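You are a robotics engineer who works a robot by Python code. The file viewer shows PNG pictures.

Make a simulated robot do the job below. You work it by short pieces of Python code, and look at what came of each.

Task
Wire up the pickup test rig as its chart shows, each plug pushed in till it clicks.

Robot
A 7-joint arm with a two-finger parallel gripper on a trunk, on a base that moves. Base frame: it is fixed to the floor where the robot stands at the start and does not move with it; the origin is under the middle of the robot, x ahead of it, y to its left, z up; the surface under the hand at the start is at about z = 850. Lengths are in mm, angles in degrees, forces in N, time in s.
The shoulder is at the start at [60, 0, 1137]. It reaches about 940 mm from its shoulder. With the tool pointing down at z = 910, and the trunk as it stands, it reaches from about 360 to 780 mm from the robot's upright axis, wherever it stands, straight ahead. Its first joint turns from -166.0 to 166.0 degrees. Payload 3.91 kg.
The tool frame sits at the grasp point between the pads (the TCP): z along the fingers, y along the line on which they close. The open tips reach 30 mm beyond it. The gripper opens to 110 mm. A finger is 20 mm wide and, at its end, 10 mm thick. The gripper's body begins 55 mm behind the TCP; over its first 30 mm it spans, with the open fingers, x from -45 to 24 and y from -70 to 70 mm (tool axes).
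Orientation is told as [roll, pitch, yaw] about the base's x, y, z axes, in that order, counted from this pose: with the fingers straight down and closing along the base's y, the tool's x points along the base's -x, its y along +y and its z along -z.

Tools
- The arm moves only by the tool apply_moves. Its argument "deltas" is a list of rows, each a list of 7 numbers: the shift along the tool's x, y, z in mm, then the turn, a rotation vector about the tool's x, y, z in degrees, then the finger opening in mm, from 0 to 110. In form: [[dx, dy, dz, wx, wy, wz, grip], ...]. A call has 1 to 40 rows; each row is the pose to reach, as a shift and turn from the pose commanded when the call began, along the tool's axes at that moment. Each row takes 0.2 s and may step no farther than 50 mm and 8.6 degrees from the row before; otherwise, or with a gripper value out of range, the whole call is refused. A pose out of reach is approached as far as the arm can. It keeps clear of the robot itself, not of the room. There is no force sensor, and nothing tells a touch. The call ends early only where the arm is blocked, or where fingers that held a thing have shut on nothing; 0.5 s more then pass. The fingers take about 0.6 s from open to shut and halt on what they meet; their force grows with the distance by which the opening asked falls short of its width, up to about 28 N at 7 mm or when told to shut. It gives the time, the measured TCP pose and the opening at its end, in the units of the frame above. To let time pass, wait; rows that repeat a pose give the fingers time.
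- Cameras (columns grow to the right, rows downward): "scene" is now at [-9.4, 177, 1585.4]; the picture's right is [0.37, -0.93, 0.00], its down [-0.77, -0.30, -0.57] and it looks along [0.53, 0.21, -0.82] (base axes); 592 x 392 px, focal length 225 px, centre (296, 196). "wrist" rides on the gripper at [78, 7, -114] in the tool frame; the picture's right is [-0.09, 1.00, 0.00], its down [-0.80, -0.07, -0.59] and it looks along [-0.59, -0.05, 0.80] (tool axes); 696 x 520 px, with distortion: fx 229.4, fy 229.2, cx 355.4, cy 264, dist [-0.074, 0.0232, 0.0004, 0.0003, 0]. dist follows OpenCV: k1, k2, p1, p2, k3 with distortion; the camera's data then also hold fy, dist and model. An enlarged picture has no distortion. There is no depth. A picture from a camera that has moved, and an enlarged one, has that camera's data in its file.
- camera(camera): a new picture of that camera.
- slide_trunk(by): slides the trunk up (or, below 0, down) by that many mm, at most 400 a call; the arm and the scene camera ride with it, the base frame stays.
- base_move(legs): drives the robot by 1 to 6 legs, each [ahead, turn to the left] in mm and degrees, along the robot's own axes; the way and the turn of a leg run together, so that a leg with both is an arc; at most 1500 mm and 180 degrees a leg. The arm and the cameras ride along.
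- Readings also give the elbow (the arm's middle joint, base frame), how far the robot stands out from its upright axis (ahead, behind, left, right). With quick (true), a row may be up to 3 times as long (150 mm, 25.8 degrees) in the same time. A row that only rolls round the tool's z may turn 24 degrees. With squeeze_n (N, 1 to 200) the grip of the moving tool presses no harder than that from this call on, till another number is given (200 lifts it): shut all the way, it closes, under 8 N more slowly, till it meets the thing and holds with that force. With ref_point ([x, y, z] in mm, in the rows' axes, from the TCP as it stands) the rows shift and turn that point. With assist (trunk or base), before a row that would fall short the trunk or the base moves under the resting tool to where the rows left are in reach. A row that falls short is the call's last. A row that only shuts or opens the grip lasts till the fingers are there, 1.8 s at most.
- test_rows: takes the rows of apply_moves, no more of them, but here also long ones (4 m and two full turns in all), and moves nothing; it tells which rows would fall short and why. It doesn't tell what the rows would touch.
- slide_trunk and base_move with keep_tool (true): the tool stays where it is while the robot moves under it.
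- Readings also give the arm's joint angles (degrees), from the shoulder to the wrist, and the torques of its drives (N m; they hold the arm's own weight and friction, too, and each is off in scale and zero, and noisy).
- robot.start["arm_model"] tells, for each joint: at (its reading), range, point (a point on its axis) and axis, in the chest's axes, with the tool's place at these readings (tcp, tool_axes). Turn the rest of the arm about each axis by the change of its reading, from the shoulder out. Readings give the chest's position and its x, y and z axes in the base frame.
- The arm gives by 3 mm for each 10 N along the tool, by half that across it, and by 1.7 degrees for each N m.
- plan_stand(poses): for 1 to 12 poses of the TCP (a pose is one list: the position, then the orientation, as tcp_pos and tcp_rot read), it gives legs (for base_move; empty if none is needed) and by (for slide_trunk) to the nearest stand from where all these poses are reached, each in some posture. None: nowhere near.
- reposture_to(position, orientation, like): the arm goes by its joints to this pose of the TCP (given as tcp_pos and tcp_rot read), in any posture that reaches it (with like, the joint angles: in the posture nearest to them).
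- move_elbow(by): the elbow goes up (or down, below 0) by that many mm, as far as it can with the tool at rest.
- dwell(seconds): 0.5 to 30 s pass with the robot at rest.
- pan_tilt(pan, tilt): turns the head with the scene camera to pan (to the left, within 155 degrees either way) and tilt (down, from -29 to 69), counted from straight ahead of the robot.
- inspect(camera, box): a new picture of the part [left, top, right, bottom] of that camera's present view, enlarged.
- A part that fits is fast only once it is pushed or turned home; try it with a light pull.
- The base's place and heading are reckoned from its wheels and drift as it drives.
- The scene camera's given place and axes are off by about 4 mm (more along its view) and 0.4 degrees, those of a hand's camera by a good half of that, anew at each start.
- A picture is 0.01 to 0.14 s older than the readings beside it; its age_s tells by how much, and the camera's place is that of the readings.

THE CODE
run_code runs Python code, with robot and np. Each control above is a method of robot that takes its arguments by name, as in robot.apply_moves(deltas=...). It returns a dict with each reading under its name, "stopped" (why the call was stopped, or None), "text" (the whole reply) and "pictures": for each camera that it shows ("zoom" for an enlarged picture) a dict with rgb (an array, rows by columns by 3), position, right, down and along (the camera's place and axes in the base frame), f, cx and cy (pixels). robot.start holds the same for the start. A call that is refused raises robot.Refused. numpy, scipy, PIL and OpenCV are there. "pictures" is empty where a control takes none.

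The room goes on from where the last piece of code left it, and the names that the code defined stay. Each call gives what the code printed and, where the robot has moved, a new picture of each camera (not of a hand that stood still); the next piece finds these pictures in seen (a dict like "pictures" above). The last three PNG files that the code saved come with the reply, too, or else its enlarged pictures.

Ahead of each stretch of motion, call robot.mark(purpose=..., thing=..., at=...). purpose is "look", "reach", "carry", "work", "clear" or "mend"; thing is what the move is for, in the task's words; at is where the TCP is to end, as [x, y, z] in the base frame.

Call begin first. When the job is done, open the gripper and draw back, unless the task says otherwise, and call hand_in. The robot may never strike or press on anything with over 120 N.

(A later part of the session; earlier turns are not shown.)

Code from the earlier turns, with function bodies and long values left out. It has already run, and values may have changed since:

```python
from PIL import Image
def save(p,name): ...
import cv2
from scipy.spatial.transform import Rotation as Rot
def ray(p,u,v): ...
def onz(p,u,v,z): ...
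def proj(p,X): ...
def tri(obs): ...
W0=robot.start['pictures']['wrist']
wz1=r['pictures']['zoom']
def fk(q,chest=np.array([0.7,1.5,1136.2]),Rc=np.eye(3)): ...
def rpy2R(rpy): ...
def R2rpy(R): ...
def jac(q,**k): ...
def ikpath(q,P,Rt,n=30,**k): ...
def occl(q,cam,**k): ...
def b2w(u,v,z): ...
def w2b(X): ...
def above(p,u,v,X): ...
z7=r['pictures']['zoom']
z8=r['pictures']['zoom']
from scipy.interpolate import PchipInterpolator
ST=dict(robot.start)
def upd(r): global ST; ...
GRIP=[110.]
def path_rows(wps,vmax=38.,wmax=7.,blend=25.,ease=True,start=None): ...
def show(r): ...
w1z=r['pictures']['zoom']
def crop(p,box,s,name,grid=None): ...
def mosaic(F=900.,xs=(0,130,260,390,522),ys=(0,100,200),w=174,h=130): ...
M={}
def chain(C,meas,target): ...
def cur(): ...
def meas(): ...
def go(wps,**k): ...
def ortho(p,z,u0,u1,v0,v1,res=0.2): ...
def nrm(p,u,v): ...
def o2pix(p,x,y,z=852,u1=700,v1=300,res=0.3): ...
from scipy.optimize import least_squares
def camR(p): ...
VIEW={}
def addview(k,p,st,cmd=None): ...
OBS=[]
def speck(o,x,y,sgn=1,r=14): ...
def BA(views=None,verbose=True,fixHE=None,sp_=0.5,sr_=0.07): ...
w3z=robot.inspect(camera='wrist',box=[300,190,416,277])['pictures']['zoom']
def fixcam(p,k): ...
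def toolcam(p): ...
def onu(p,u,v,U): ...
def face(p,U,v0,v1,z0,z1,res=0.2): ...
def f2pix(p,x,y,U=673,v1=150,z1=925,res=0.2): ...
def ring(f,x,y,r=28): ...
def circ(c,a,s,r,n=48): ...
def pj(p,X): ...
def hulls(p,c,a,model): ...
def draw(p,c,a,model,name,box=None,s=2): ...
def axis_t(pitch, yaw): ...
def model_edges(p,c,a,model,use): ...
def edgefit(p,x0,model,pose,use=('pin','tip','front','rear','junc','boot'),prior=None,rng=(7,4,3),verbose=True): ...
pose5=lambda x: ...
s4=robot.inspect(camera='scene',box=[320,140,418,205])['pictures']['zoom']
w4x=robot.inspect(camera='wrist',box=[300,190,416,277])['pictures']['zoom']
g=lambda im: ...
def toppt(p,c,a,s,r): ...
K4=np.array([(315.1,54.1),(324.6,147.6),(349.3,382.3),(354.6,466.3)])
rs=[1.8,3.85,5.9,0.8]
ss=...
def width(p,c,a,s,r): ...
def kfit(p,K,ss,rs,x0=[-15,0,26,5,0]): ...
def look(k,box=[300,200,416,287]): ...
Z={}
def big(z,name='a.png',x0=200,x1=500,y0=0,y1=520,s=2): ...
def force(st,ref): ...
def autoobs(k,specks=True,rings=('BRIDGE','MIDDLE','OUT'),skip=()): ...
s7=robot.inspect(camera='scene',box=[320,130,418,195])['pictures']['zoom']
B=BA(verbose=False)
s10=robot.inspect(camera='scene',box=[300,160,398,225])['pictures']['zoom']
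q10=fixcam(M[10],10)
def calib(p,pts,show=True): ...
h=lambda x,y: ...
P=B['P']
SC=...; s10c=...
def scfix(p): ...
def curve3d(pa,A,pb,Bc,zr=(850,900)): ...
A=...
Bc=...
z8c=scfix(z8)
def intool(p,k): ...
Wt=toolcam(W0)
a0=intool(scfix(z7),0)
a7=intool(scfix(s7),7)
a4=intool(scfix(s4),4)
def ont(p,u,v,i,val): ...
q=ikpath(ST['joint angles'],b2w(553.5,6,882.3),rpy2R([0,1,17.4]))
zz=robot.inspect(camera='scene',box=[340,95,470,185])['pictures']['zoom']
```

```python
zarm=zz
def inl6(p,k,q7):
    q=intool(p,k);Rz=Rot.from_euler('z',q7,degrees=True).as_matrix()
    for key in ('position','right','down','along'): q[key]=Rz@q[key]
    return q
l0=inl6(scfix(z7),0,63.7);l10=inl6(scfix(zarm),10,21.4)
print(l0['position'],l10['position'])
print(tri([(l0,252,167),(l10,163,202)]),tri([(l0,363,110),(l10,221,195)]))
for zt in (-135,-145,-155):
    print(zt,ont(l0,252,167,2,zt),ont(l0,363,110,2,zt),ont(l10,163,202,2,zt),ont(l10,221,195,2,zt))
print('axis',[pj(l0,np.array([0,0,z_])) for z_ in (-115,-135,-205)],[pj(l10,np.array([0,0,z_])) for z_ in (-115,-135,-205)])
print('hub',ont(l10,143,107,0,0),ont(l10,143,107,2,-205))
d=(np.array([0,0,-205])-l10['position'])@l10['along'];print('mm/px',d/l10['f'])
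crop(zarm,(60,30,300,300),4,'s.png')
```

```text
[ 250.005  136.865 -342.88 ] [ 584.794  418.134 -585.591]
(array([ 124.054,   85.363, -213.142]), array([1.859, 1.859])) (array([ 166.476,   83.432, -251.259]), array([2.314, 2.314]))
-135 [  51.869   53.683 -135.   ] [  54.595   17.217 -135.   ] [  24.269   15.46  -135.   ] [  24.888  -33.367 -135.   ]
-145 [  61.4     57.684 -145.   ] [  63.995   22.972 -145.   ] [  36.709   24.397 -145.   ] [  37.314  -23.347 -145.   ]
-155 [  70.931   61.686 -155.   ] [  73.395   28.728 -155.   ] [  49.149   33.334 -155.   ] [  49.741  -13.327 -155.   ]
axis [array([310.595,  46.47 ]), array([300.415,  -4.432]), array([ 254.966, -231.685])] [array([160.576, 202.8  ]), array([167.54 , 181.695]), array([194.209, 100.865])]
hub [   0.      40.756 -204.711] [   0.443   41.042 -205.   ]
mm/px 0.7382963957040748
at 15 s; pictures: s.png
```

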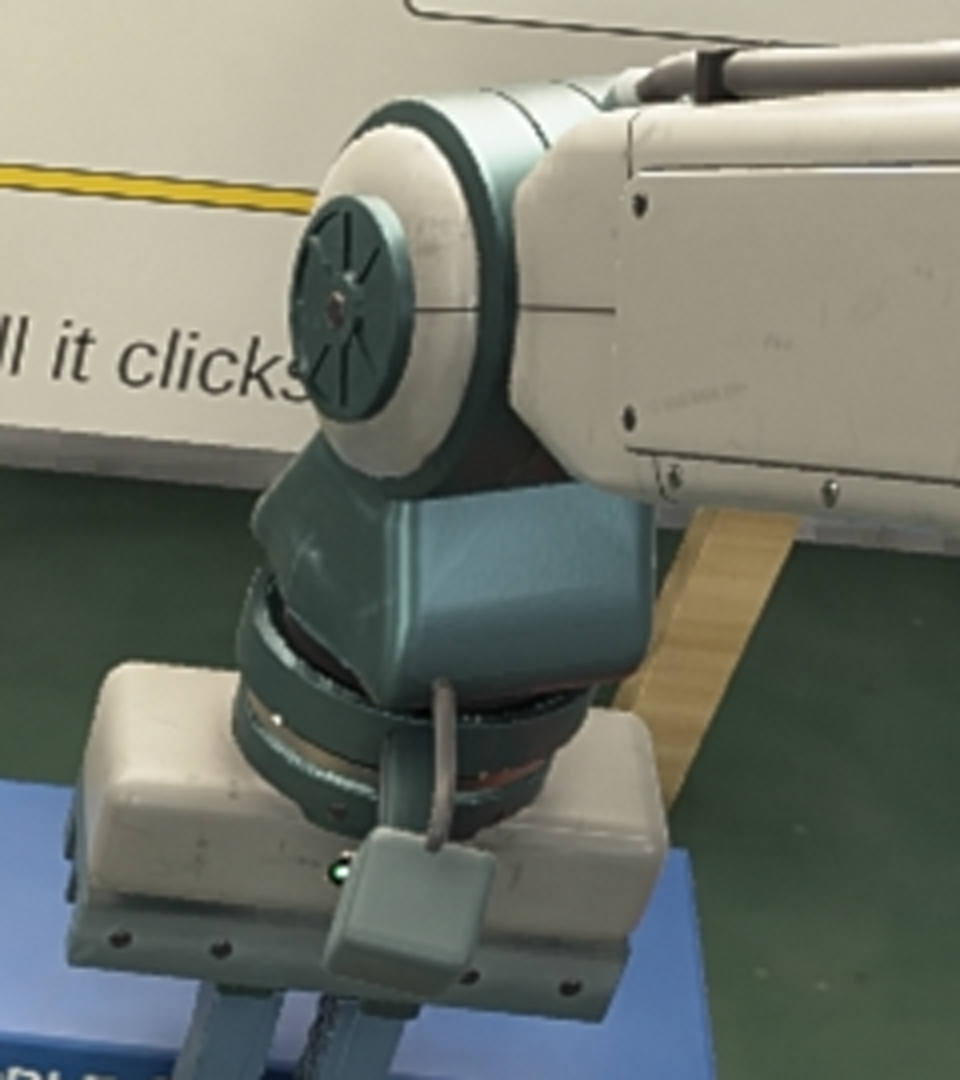

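```python
p,R=cur()
robot.mark(purpose='clear',thing='NECK pickup plug',at=[float(x) for x in p+b2w(-4,0,24)])
r=upd(robot.apply_moves(deltas=[[0,0,0,0,0,0,22]]));GRIP[0]=22.;show(r)
kc=np.array([-10,0,30.])
def at(pt,R,off): return b2w(*pt)-R@off
Ra=rpy2R([0,22,17.4])
W3=at((534,4.4,855),Ra,kc)
robot.mark(purpose='reach',thing='BRIDGE pickup plug (red)',at=[float(x) for x in b2w(553.5,5.8,881.4)])
r=go([(p+b2w(-6,0,26),R,22.),(at((534,4.4,895),Ra,kc),Ra,22.),(W3,Ra,22.)],vmax=25,wmax=6,blend=20)
z=look(11,[280,170,440,290]);save(z,'a.png')
s11=robot.inspect(camera='scene',box=[310,145,408,210])['pictures']['zoom'];crop(s11,(0,0,592,392),2,'s.png')
```

```text
t 16.0 stopped None tcp [642.9, 144.6, 920.2] bench [658.95   -3.727 920.2  ] rot [-0.2, 6.8, 12.7] open 21.3
 q [5.2, 60.1, 33.6, 75.3, -32.9, 61.5, 21.5] tau [-0.64, -25.97, 5.06, -6.15, 0.08, 0.31, 0.0] elbow [407.0, -8.2, 1297.6] chest [-0.2, 0.0, 1136.2]
t 18.4 stopped None tcp [520.0, 125.8, 887.5] bench [534.971   5.601 887.5  ] rot [0.1, 21.9, 17.6] open 21.3
 q [8.0, 57.8, 34.4, 93.4, -32.3, 63.0, 22.5] tau [-0.09, -24.5, 5.25, -4.35, 0.13, 0.44, 0.04] elbow [397.2, -26.3, 1313.7] chest [-0.2, 0.0, 1136.3]
 err [-1.2    0.801  0.938]
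at 18 s; pictures: scene, wrist, a.png, s.png
```

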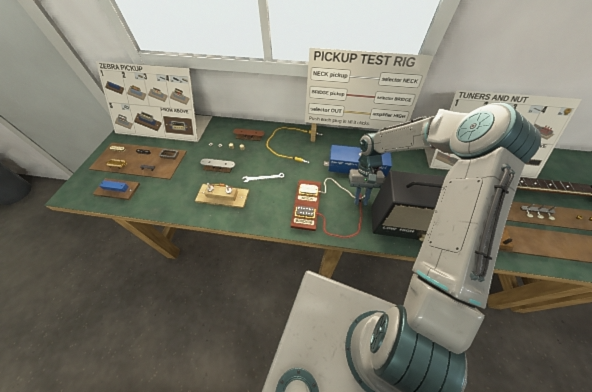

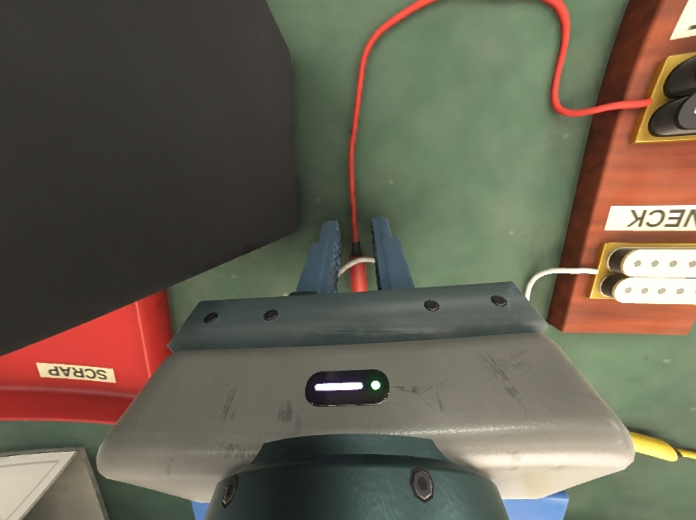

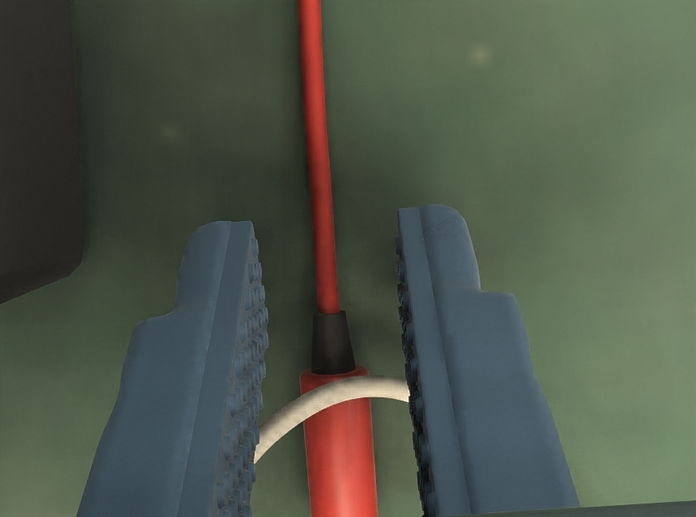

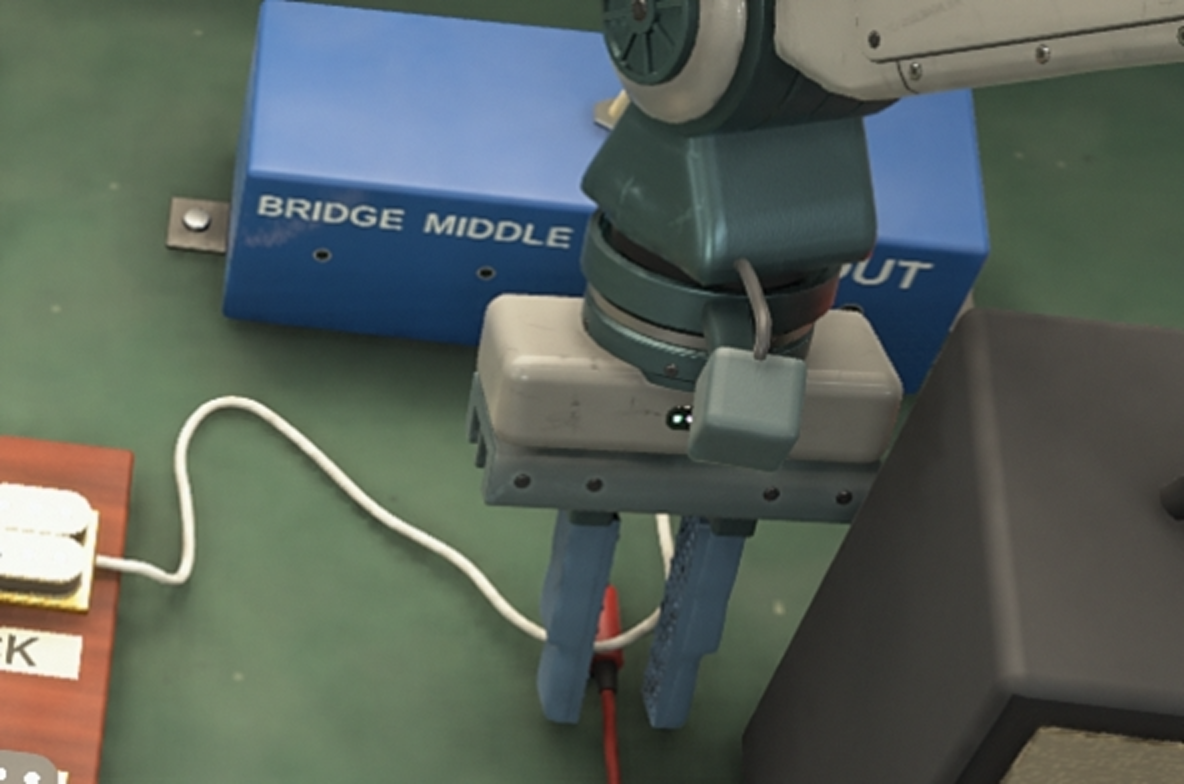

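```python
autoobs(11,rings=(),skip=('t_j',));print([o[1] for o in OBS if o[0]==11]);B=BA(verbose=False)
tp,tR=B['tools'][11];off=tp-cur()[0];print(off,R2rpy(tR))
Rg=rpy2R([0,0,17.3]);W4=at((563.3,6.6,851.8),Rg,kc)-off
robot.mark(purpose='reach',thing='BRIDGE pickup plug (red)',at=[float(x) for x in W4])
r=go([(W4,Rg,22.)],vmax=10,wmax=4.5)
z=look(12,[300,190,416,277]);big(z,'a.png',100,600)
s12=robot.inspect(camera='scene',box=[310,145,408,210])['pictures']['zoom'];crop(s12,(0,0,592,392),2,'s.png')
autoobs(12,rings=(),skip=('t_j',));print([o[1] for o in OBS if o[0]==12]);B=BA(verbose=False)
tp,tR=B['tools'][12];print(w2b(tp),R2rpy(tR),B['zb'])
```

```text
['t_c', 't_d', 't_g', 't_h']
[-0.869  0.404  0.25 ] [-0.025 21.898 17.645]
t 20.2 stopped None tcp [538.2, 129.2, 881.8] bench [553.47   4.82 881.8 ] rot [0.1, -0.1, 17.2] open 21.3
 q [7.8, 49.9, 30.1, 106.7, -41.9, 34.9, 31.8] tau [-0.16, -22.28, 4.04, -4.58, -0.16, -0.08, 0.03] elbow [372.3, -25.0, 1354.3] chest [-0.5, 0.1, 1136.3]
 err [-0.499 -0.568  0.25 ]
['t_a', 't_c', 't_d', 't_f', 't_g', 't_h', 't_k']
[553.399   5.501 882.608] [-0.026 -0.081 17.238] 850.5115353514726
at 20 s; pictures: scene, wrist, a.png, s.png
```

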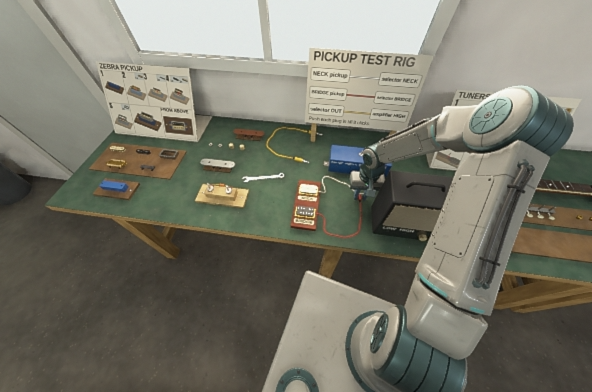

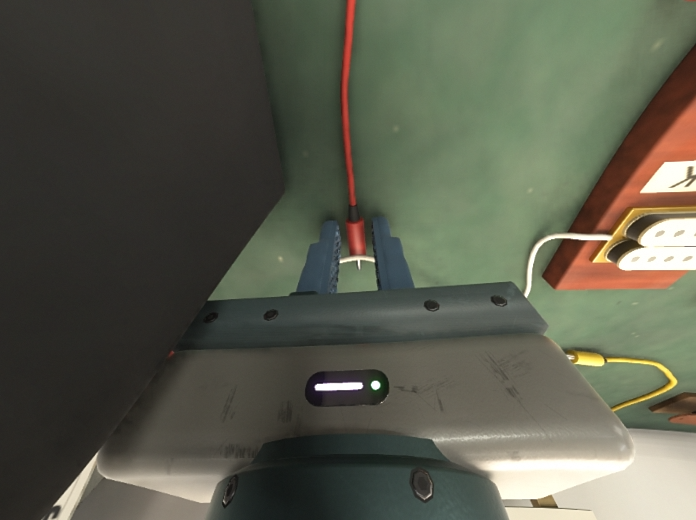

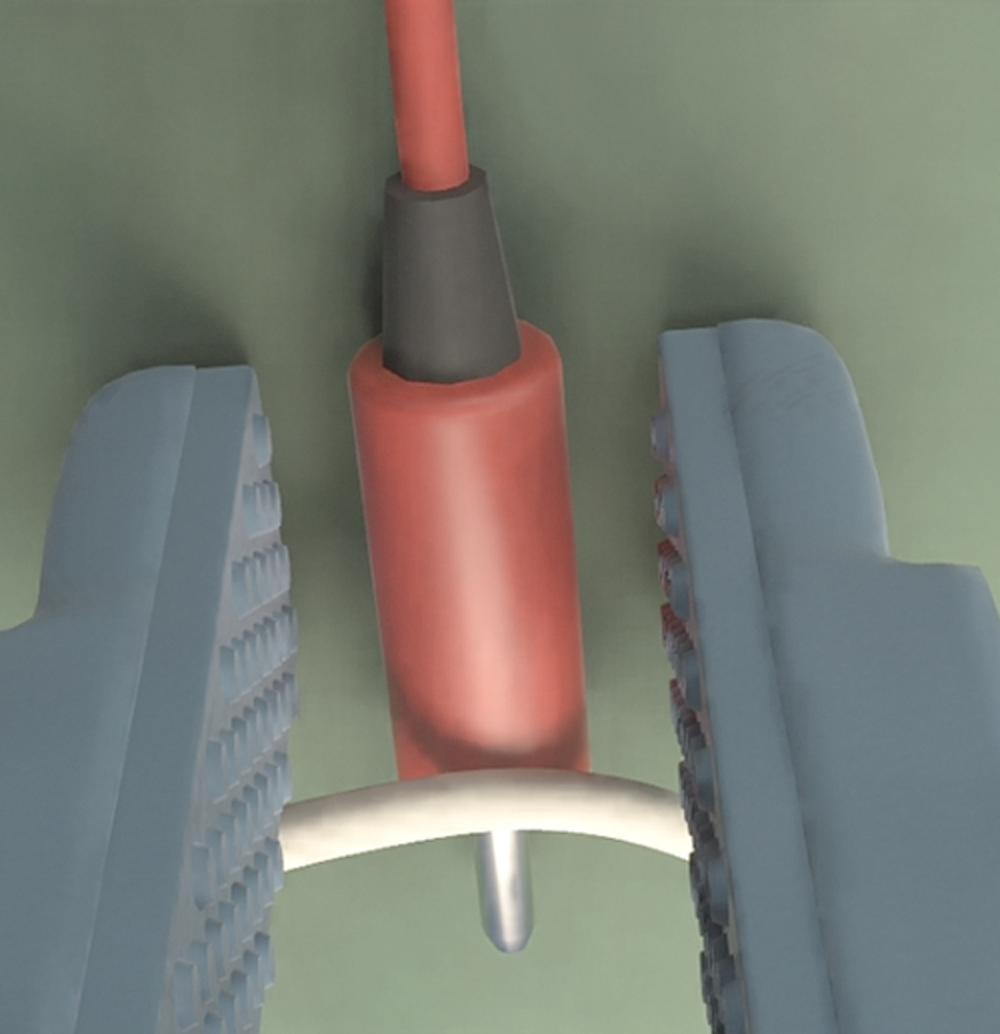

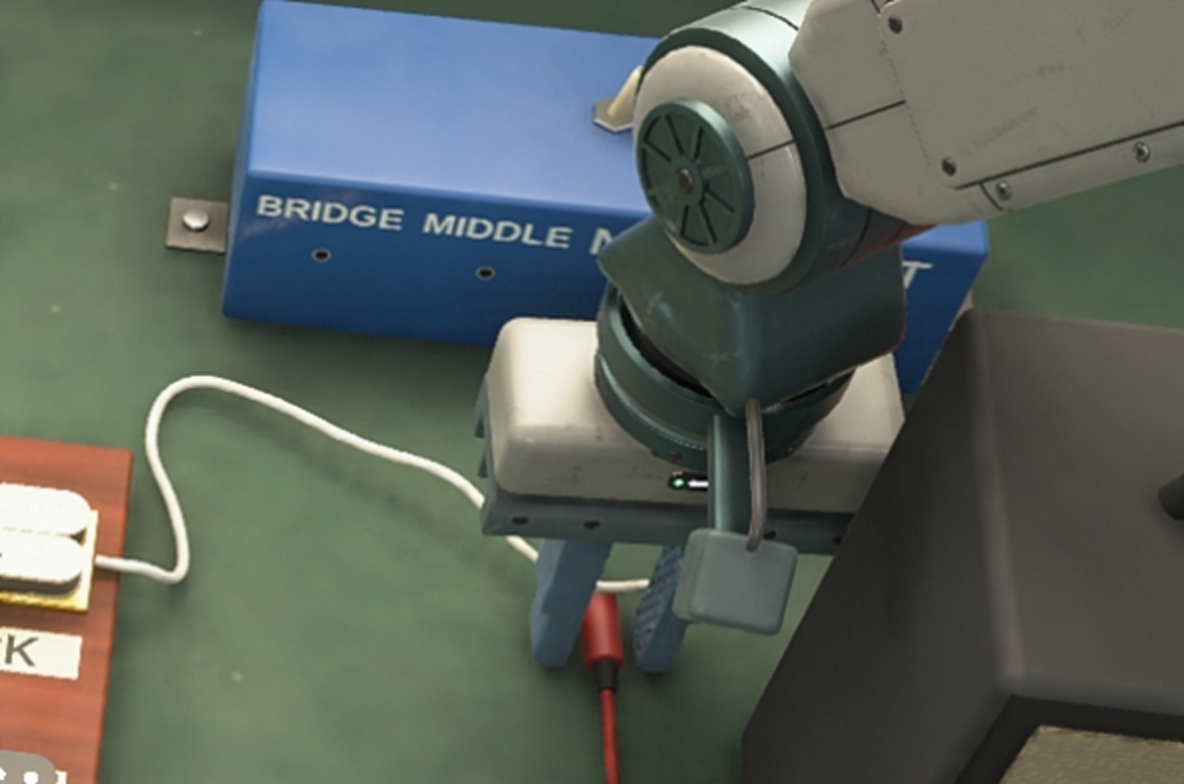

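```python
OBS[:]=[o for o in OBS if not(o[0] in(11,12) and o[1]=='t_h')]
p,R=cur()
robot.mark(purpose='reach',thing='BRIDGE pickup plug (red)',at=[float(x) for x in p+[0,0,-1]])
r=go([(p+[0,0,-1.0],R,22.)],ease=False,then_grip=0)
Z[13]=robot.inspect(camera='wrist',box=[300,190,416,277])['pictures']['zoom']
assert 9<r['opening']<12.5
robot.mark(purpose='carry',thing='BRIDGE pickup plug to selector BRIDGE',at=[float(x) for x in b2w(638,106,916)])
Rb=rpy2R([0,15,16])
r=go([(at((535,4.4,860),Ra,kc),Ra,0.),(at((548,20,905),Rb,kc),Rb,0.)],vmax=16,wmax=5,blend=12)
z=look(14,[300,190,416,277])
Image.fromarray(np.hstack([big(Z[13],None),big(z,None)])).save('a.png')
s12=robot.inspect(camera='scene',box=[295,145,415,245])['pictures']['zoom'];crop(s12,(0,0,592,392),2,'s.png')
```

```text
t 20.9 stopped None tcp [538.1, 129.7, 881.1] bench [553.485   5.33  881.1  ] rot [0.1, 0.0, 17.2] open 10.7
 q [7.8, 50.0, 30.0, 106.7, -42.0, 34.8, 31.8] tau [-0.3, -22.04, 4.3, -4.5, -0.11, -0.06, 0.0] elbow [373.0, -22.5, 1356.1] chest [-0.5, 0.0, 1136.3]
 err [-0.599 -0.068  0.55 ]
t 23.3 stopped None tcp [526.9, 140.8, 935.6] bench [545.069  18.665 935.6  ] rot [0.0, 15.1, 16.0] open 10.7
 q [8.7, 50.4, 36.5, 97.0, -30.6, 59.6, 24.9] tau [0.13, -23.23, 4.89, -4.78, 0.15, 0.29, 0.02] elbow [372.1, -23.8, 1353.2] chest [0.1, 0.7, 1135.7]
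 err [-0.734 -1.438 -0.966]
at 23 s; pictures: scene, wrist, a.png, s.png
```

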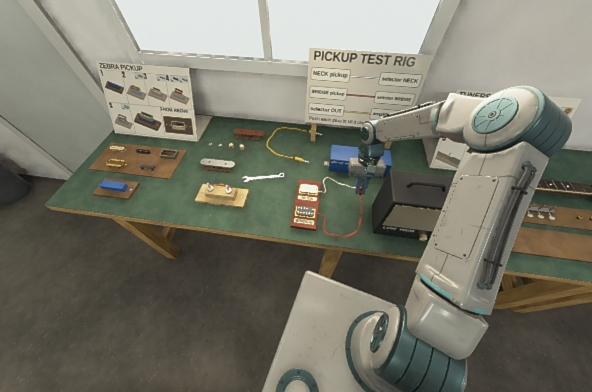

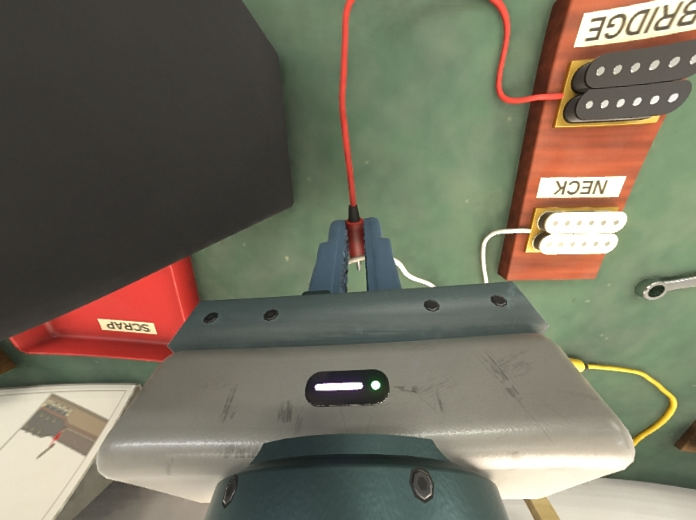

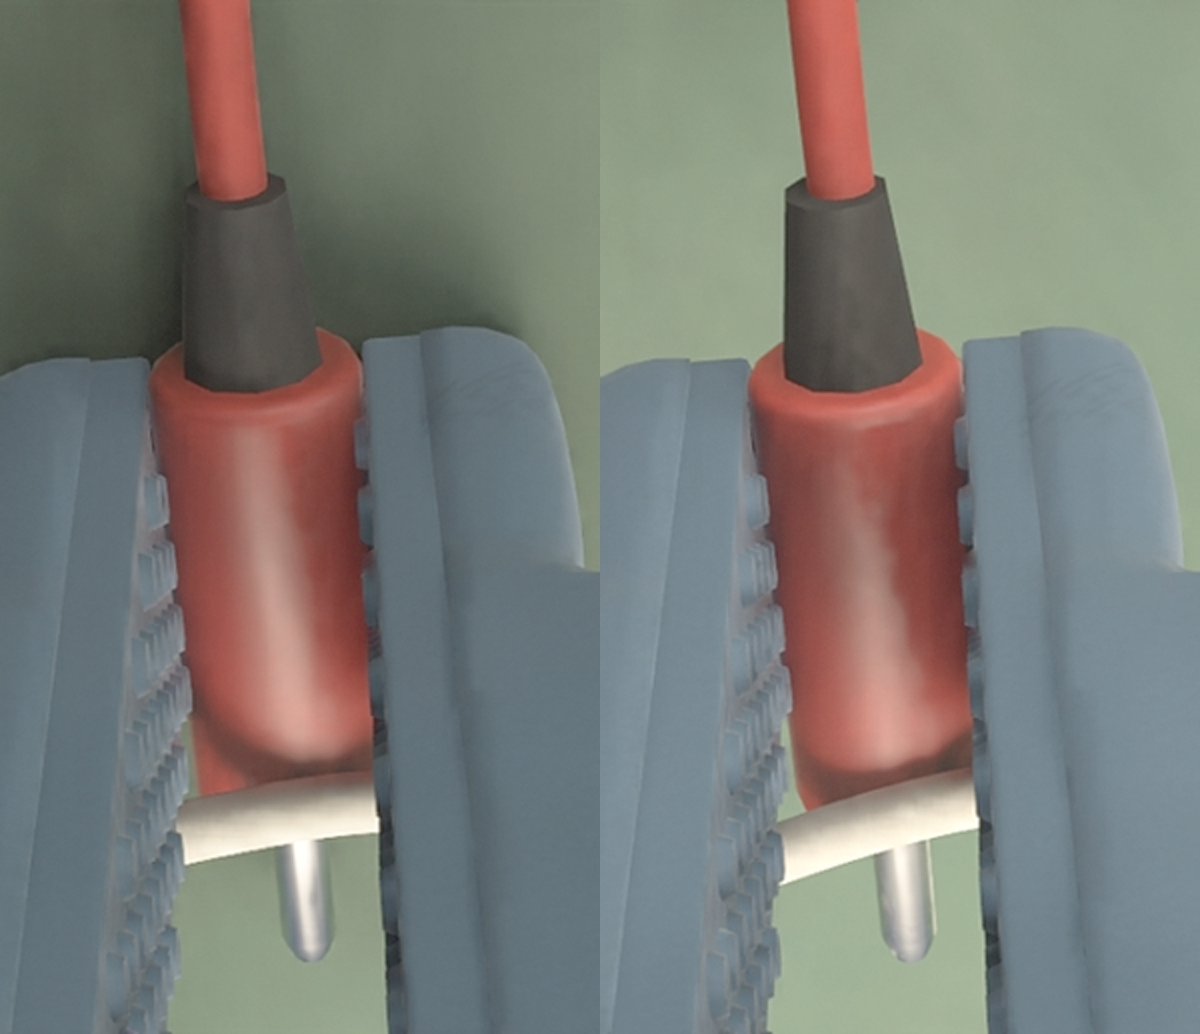

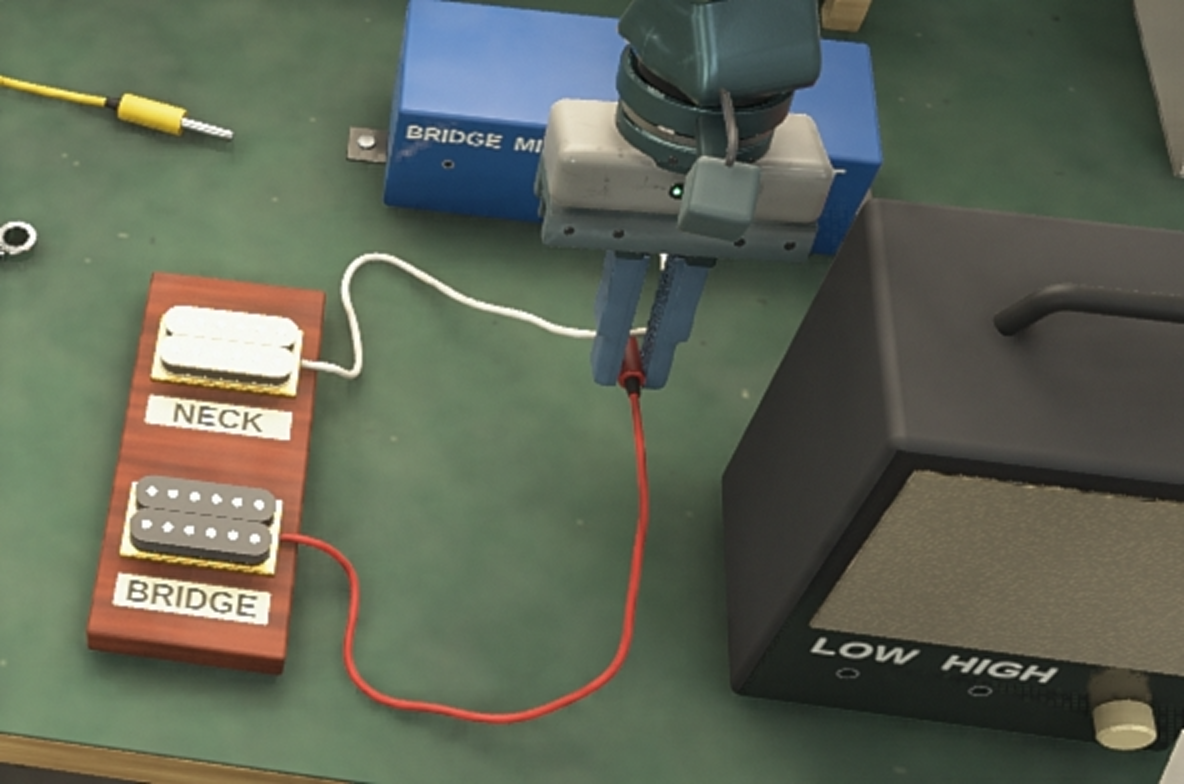

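```python
Rc_=rpy2R([0,42,14]);W=at((540,60,955),Rc_,kc)
print(ikpath(ST['joint angles'],W,Rc_))
robot.mark(purpose='mend',thing='shed the white lead from the BRIDGE pickup plug',at=[float(x) for x in W])
r=go([(W,Rc_,0.)],vmax=22,wmax=7)
z=robot.inspect(camera='wrist',box=[300,190,416,277])['pictures']['zoom'];big(z)
s12=robot.inspect(camera='scene',box=[295,125,415,245])['pictures']['zoom'];crop(s12,(0,0,592,392),2,'s.png')
```

```text
[  0.074  61.227  36.87   72.135 -19.628  96.852  23.73 ]
t 24.8 stopped None tcp [524.5, 183.3, 984.6] bench [552.291  60.615 984.6  ] rot [0.0, 41.7, 13.9] open 10.7
 q [0.3, 61.3, 37.6, 72.3, -20.1, 96.8, 24.2] tau [-0.14, -25.52, 5.15, -5.41, 0.36, 0.89, 0.03] elbow [408.4, 19.8, 1292.1] chest [0.1, 0.7, 1135.5]
 err [-0.43   0.306  0.614]
at 25 s; pictures: scene, wrist, a.png, s.png
```

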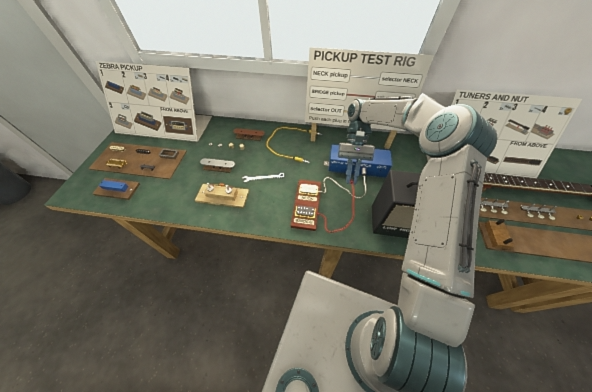

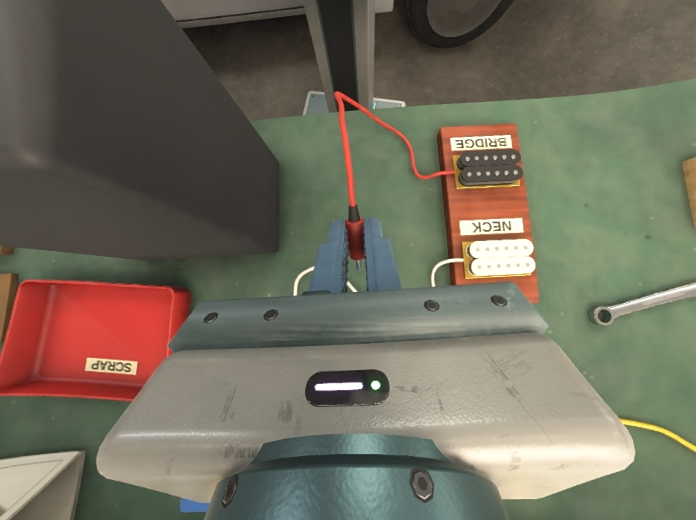

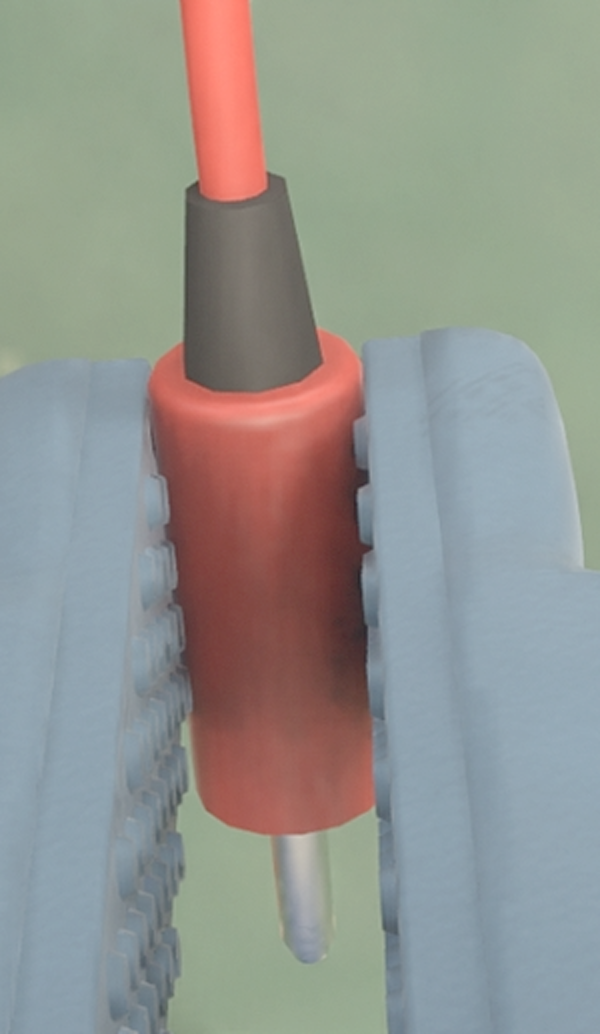

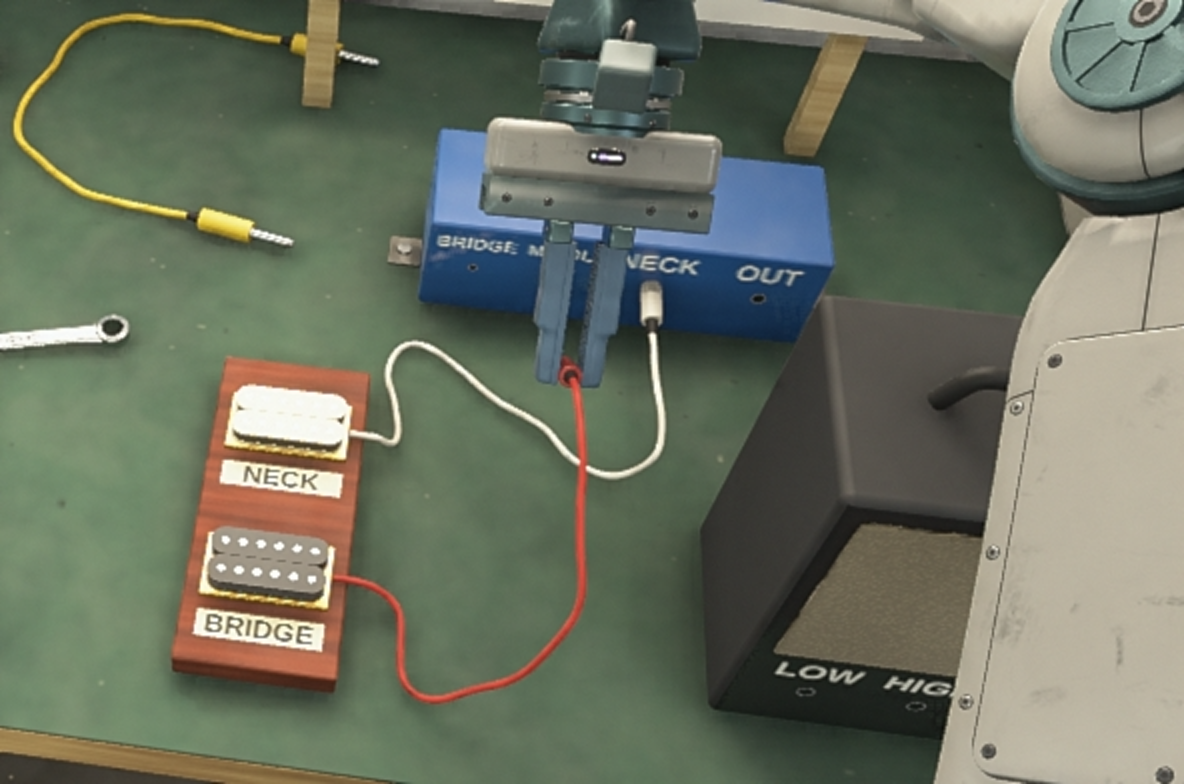

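```python
ssn=[s*0.9905 for s in ss];print(ssn)
xw=kfit(w4x,K4,ssn,rs);cw,aw=pose5(xw)
B=BA(views=range(0,11),verbose=False)
for k in (6,10):
    tp,tR=B['tools'][k];print(k,w2b(tp+tR@cw),w2b(B['P']['NECK']))
xr=kfit(z,np.array([(316,99.75),(328,195.75),(349.25,417.25),(354.25,481.25)]),ssn,rs);cr,ar=pose5(xr);tip_r=cr+ar*14
Sb=w2b(B['P']['BRIDGE']);print(Sb)
Rt=rpy2R([0,-1.0,12.8])
tgt=at(Sb+[-3.0,0,0],Rt,tip_r)
robot.mark(purpose='carry',thing='BRIDGE pickup plug to selector BRIDGE',at=[float(x) for x in tgt])
r=go([(tgt+b2w(-12,0,3),Rt,0.),(tgt,Rt,0.)],vmax=22,wmax=7,blend=10)
z=look(15);o,f=autoobs(15,rings=('BRIDGE','MIDDLE'),skip=('t_j','t_h'));B=BA(views=[0,1,2,3,4,5,6,7,10,15])
tp,tR=B['tools'][15];print('tip',w2b(tp+tR@tip_r),'axis',w2b(tR@ar),'socket',w2b(B['P']['BRIDGE']))
big(z);Image.fromarray(f).save('f.png')
```

```text
[np.float64(-38.03440202144651), np.float64(-28.00607225516064), np.float64(0.07300387526442366), np.float64(14.153596868860944)]
[-14.44    0.135  27.767  10.052   0.556] sd [0.189 0.032 0.287 0.399 0.069] res [ 0.308 -0.201  0.036  0.268 -1.645 -0.024  1.302 -0.041] tip [-28.376   0.271  25.296]
6 [665.745  -3.969 890.342] [671.847  -3.913 890.601]
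10 [672.079  -3.79  890.242] [671.847  -3.913 890.601]
[-14.68    0.071  22.541  -1.629  -0.015] sd [0.317 0.035 0.454 0.363 0.065] res [ 1.084 -0.177 -1.323  0.243 -0.563 -0.025  0.803 -0.041] tip [-28.828   0.068  22.943]
[671.74  105.883 890.87 ]
t 27.1 stopped None tcp [598.3, 246.5, 912.9] bench [638.416 105.594 912.9  ] rot [-0.2, -1.0, 13.0] open 10.7
 q [-4.0, 56.1, 32.9, 85.4, -37.4, 48.7, 37.1] tau [-0.28, -24.5, 4.48, -6.02, -0.13, -0.05, -0.04] elbow [391.1, 42.4, 1321.2] chest [-0.1, 0.7, 1135.6]
 err [-1.148 -0.597 -0.406]
HE [-1.348  0.358  1.161  0.     0.091 -0.064] bench 851.0135256830548 +- 0.7984440394824087 pad 1.0294341796086244 rms 0.3691177123589257
 view 0 [-0.154  0.042 -0.144 -0.019  0.044  0.051] tool [ 228.75   343.26  1238.636] vs cmd [-0.55  -0.04  -0.164]
 view 1 [ 0.888  0.154  0.288  0.041 -0.048 -0.021] tool [495.896 138.255 999.037] vs cmd [-0.538  0.969 -0.496]
 view 2 [-0.116  0.49   0.181 -0.026  0.006 -0.032] tool [552.22  170.71  916.445] vs cmd [-0.849  0.293  0.443]
 view 3 [-0.858 -0.015 -0.128 -0.032  0.036  0.047] tool [554.322 170.501 882.606] vs cmd [-0.524  0.129  0.306]
 view 4 [-0.058  0.564  0.172  0.008 -0.032 -0.043] tool [604.298 137.129 935.17 ] vs cmd [-0.486  0.582  0.17 ]
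 view 5 [-0.251 -0.528 -0.705  0.06   0.05  -0.054] tool [628.839 141.395 919.179] vs cmd [-1.136  0.57   0.185]
 view 6 [ 0.222  0.451  0.297 -0.045 -0.017  0.047] tool [640.101 143.879 920.097] vs cmd [-3.515 -0.095  0.204]
 view 7 [ 0.275 -0.33   0.03  -0.084  0.081 -0.01 ] tool [644.615 144.885 920.005] vs cmd [-5.525 -0.602  0.52 ]
 view 10 [ 0.01  -0.421 -0.121  0.177 -0.105 -0.025] tool [644.753 145.045 919.437] vs cmd [ 1.356  1.057 -0.132]
 view 15 [ 0.064 -0.377  0.025 -0.029  0.001  0.053] tool [597.903 247.454 913.336] vs cmd [-1.545  0.357  0.031]
tip [667.367 106.546 890.969] axis [ 1.    -0.001 -0.009] socket [671.785 106.126 890.749]
at 27 s; pictures: scene, wrist, a.png, f.png
```

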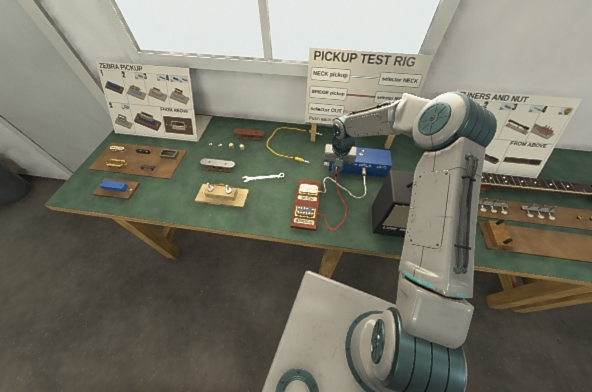

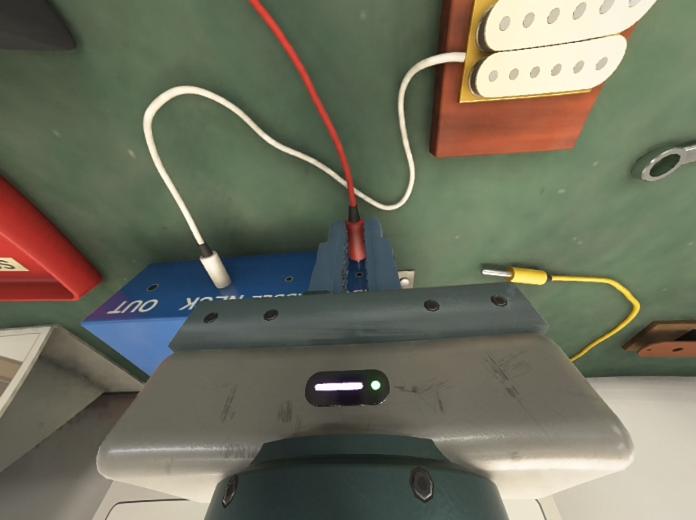

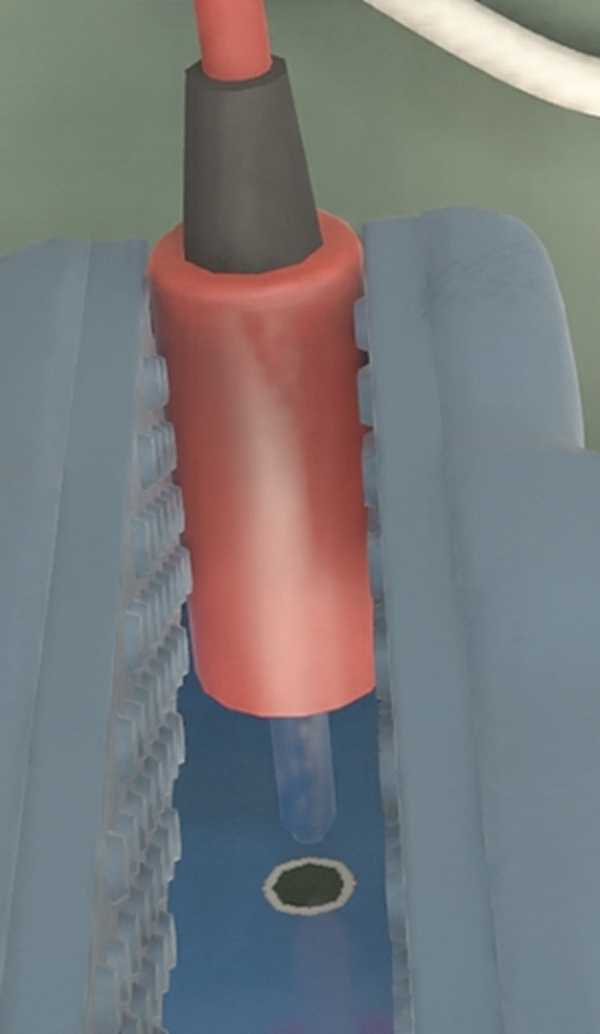

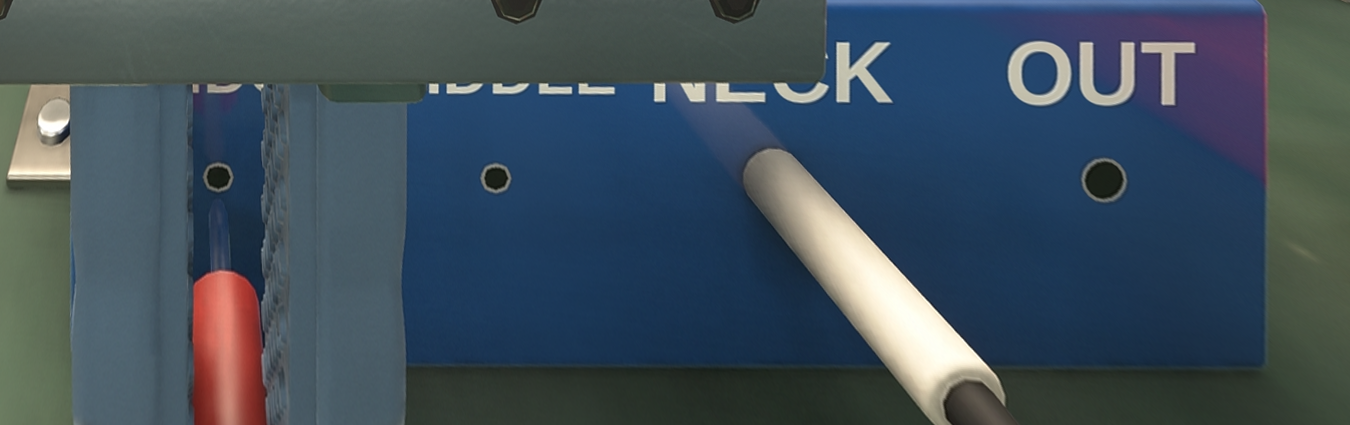

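```python
p,R=cur();ref=M[15]['st']
robot.mark(purpose='work',thing='push BRIDGE pickup plug into selector BRIDGE',at=[float(x) for x in p+b2w(18.4,-0.4,0)])
r=go([(p+b2w(2.5,-0.4,0.1),R,0.),(p+b2w(11,-0.4,0.1),R,0.)],vmax=4,blend=1)
F=force(ST,ref);print('force',F)
if F[0]<9:
    R2=rpy2R([0,-1.8,12.8]);pv=cr+ar*5
    r=go([(p+R@pv-R2@pv+b2w(23.5,-0.4,0.1),R2,0.)],vmax=4);print('force',force(ST,ref))
z=look(16);o,f=autoobs(16,rings=('MIDDLE','OUT'),skip=('t_j','t_h'));autoobs(15,rings=('BRIDGE','MIDDLE','OUT'),skip=('t_j','t_h'));B=BA(views=[0,1,2,3,4,5,6,7,10,15,16],verbose=False)
tp,tR=B['tools'][16];print('front',w2b(tp+tR@cr),'axis',w2b(tR@ar),'socket',w2b(B['P']['BRIDGE']))
Image.fromarray(np.hstack([big(Z[15],None),big(z,None)])).save('a.png')
```

```text
t 28.4 stopped None tcp [608.3, 247.8, 914.5] bench [648.452 104.611 914.5  ] rot [-0.2, -1.0, 13.0] open 10.7
 q [-4.3, 57.2, 32.9, 82.6, -37.0, 50.2, 35.9] tau [-0.14, -24.97, 4.16, -6.03, -0.38, -0.6, 0.04] elbow [395.1, 46.6, 1315.4] chest [-0.3, 0.4, 1135.7]
 err [-1.956 -1.382  1.094]
force [ 2.682  0.355 -2.481]
t 29.6 stopped None tcp [615.0, 251.4, 914.3] bench [655.79  106.612 914.3  ] rot [-0.1, -0.9, 13.0] open 10.7
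 q [-4.7, 58.3, 32.9, 80.2, -36.7, 51.4, 35.0] tau [0.73, -26.91, 4.71, -11.52, -1.31, -2.93, -0.06] elbow [395.4, 49.8, 1311.0] chest [-1.8, -0.4, 1136.9]
 err [-7.133 -0.525  1.177]
force [14.031  1.736 -1.8  ]
front [670.927 106.134 892.206] axis [ 1.    -0.001 -0.011] socket [671.797 106.096 890.954]
at 30 s; pictures: scene, wrist, a.png
```

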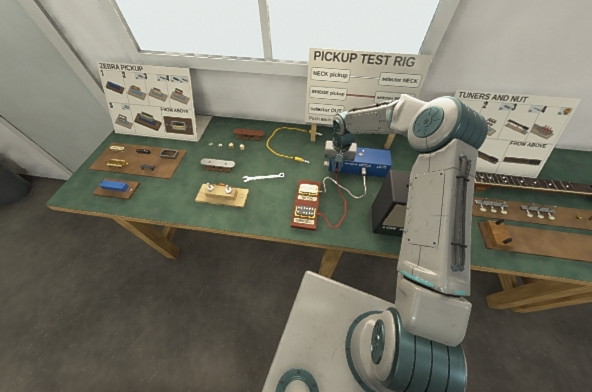

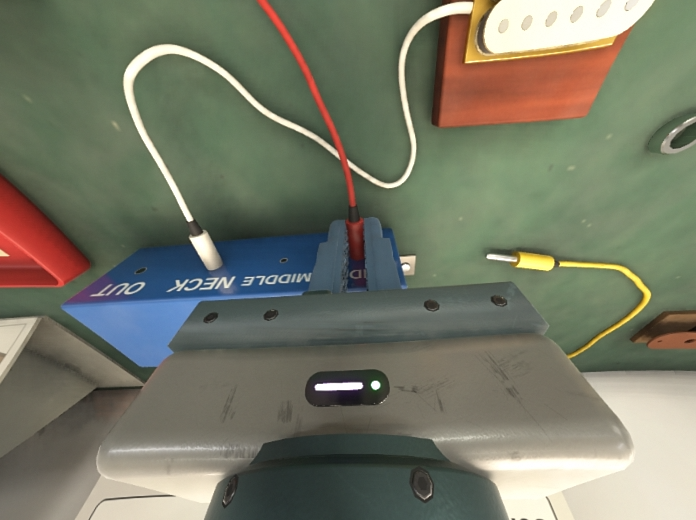

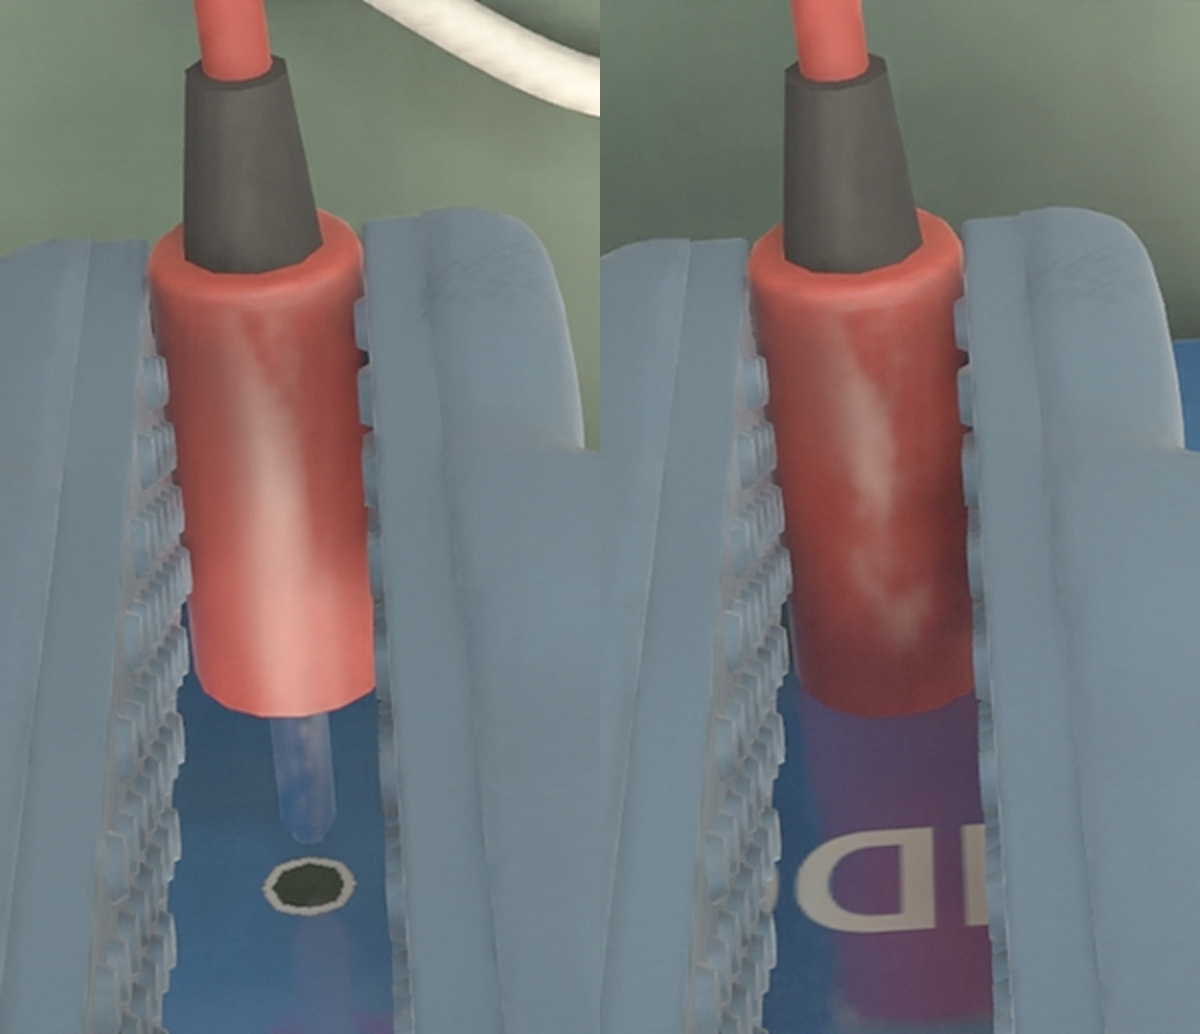

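```python
p,R=cur();tp,tR=B['tools'][16];off=B['tools'][15][0]-VIEW[15]['cmd'][0]
R2=rpy2R([0,-0.8,12.8]);p2=tp+tR@pv-R2@pv-off+b2w(-2.0,0,0);print(w2b(p2-p))
robot.mark(purpose='work',thing='light pull on BRIDGE pickup plug',at=[float(x) for x in p2])
r=go([(p2,R2,0.)],vmax=4);print('force',force(ST,ref))
z=look(17);o,f=autoobs(17,rings=('MIDDLE','OUT'),skip=('t_j','t_h'));B=BA(views=[0,1,2,3,4,5,6,7,10,15,16,17],verbose=False)
for k in (16,17):
    tp,tR=B['tools'][k];print('front',w2b(tp+tR@cr))
Image.fromarray(np.hstack([big(Z[16],None),big(z,None)])).save('a.png')
q17=fixcam(M[17],17)
oy=ortho(q17,858,640,960,100,520,0.35);Image.fromarray(oy).save('o.png')
sy=robot.inspect(camera='scene',box=[255,108,353,173])['pictures']['zoom'];crop(sy,(0,0,592,392),2,'s.png')
```

```text
[-7.657 -0.022  1.404]
t 30.6 stopped None tcp [615.0, 251.4, 914.3] bench [655.79  106.612 914.3  ] rot [0.0, -0.8, 13.0] open 10.7
 q [-4.6, 57.9, 32.9, 80.8, -36.6, 51.2, 35.1] tau [-0.06, -25.37, 4.41, -4.91, -0.02, 0.36, 0.04] elbow [398.5, 47.1, 1308.1] chest [0.1, -0.8, 1135.2]
 err [ 0.322  1.219 -0.228]
force [-2.019 -0.502  0.593]
front [670.993 106.109 892.262]
front [670.95  106.119 892.357]
at 31 s; pictures: scene, wrist, a.png, o.png, s.png
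```

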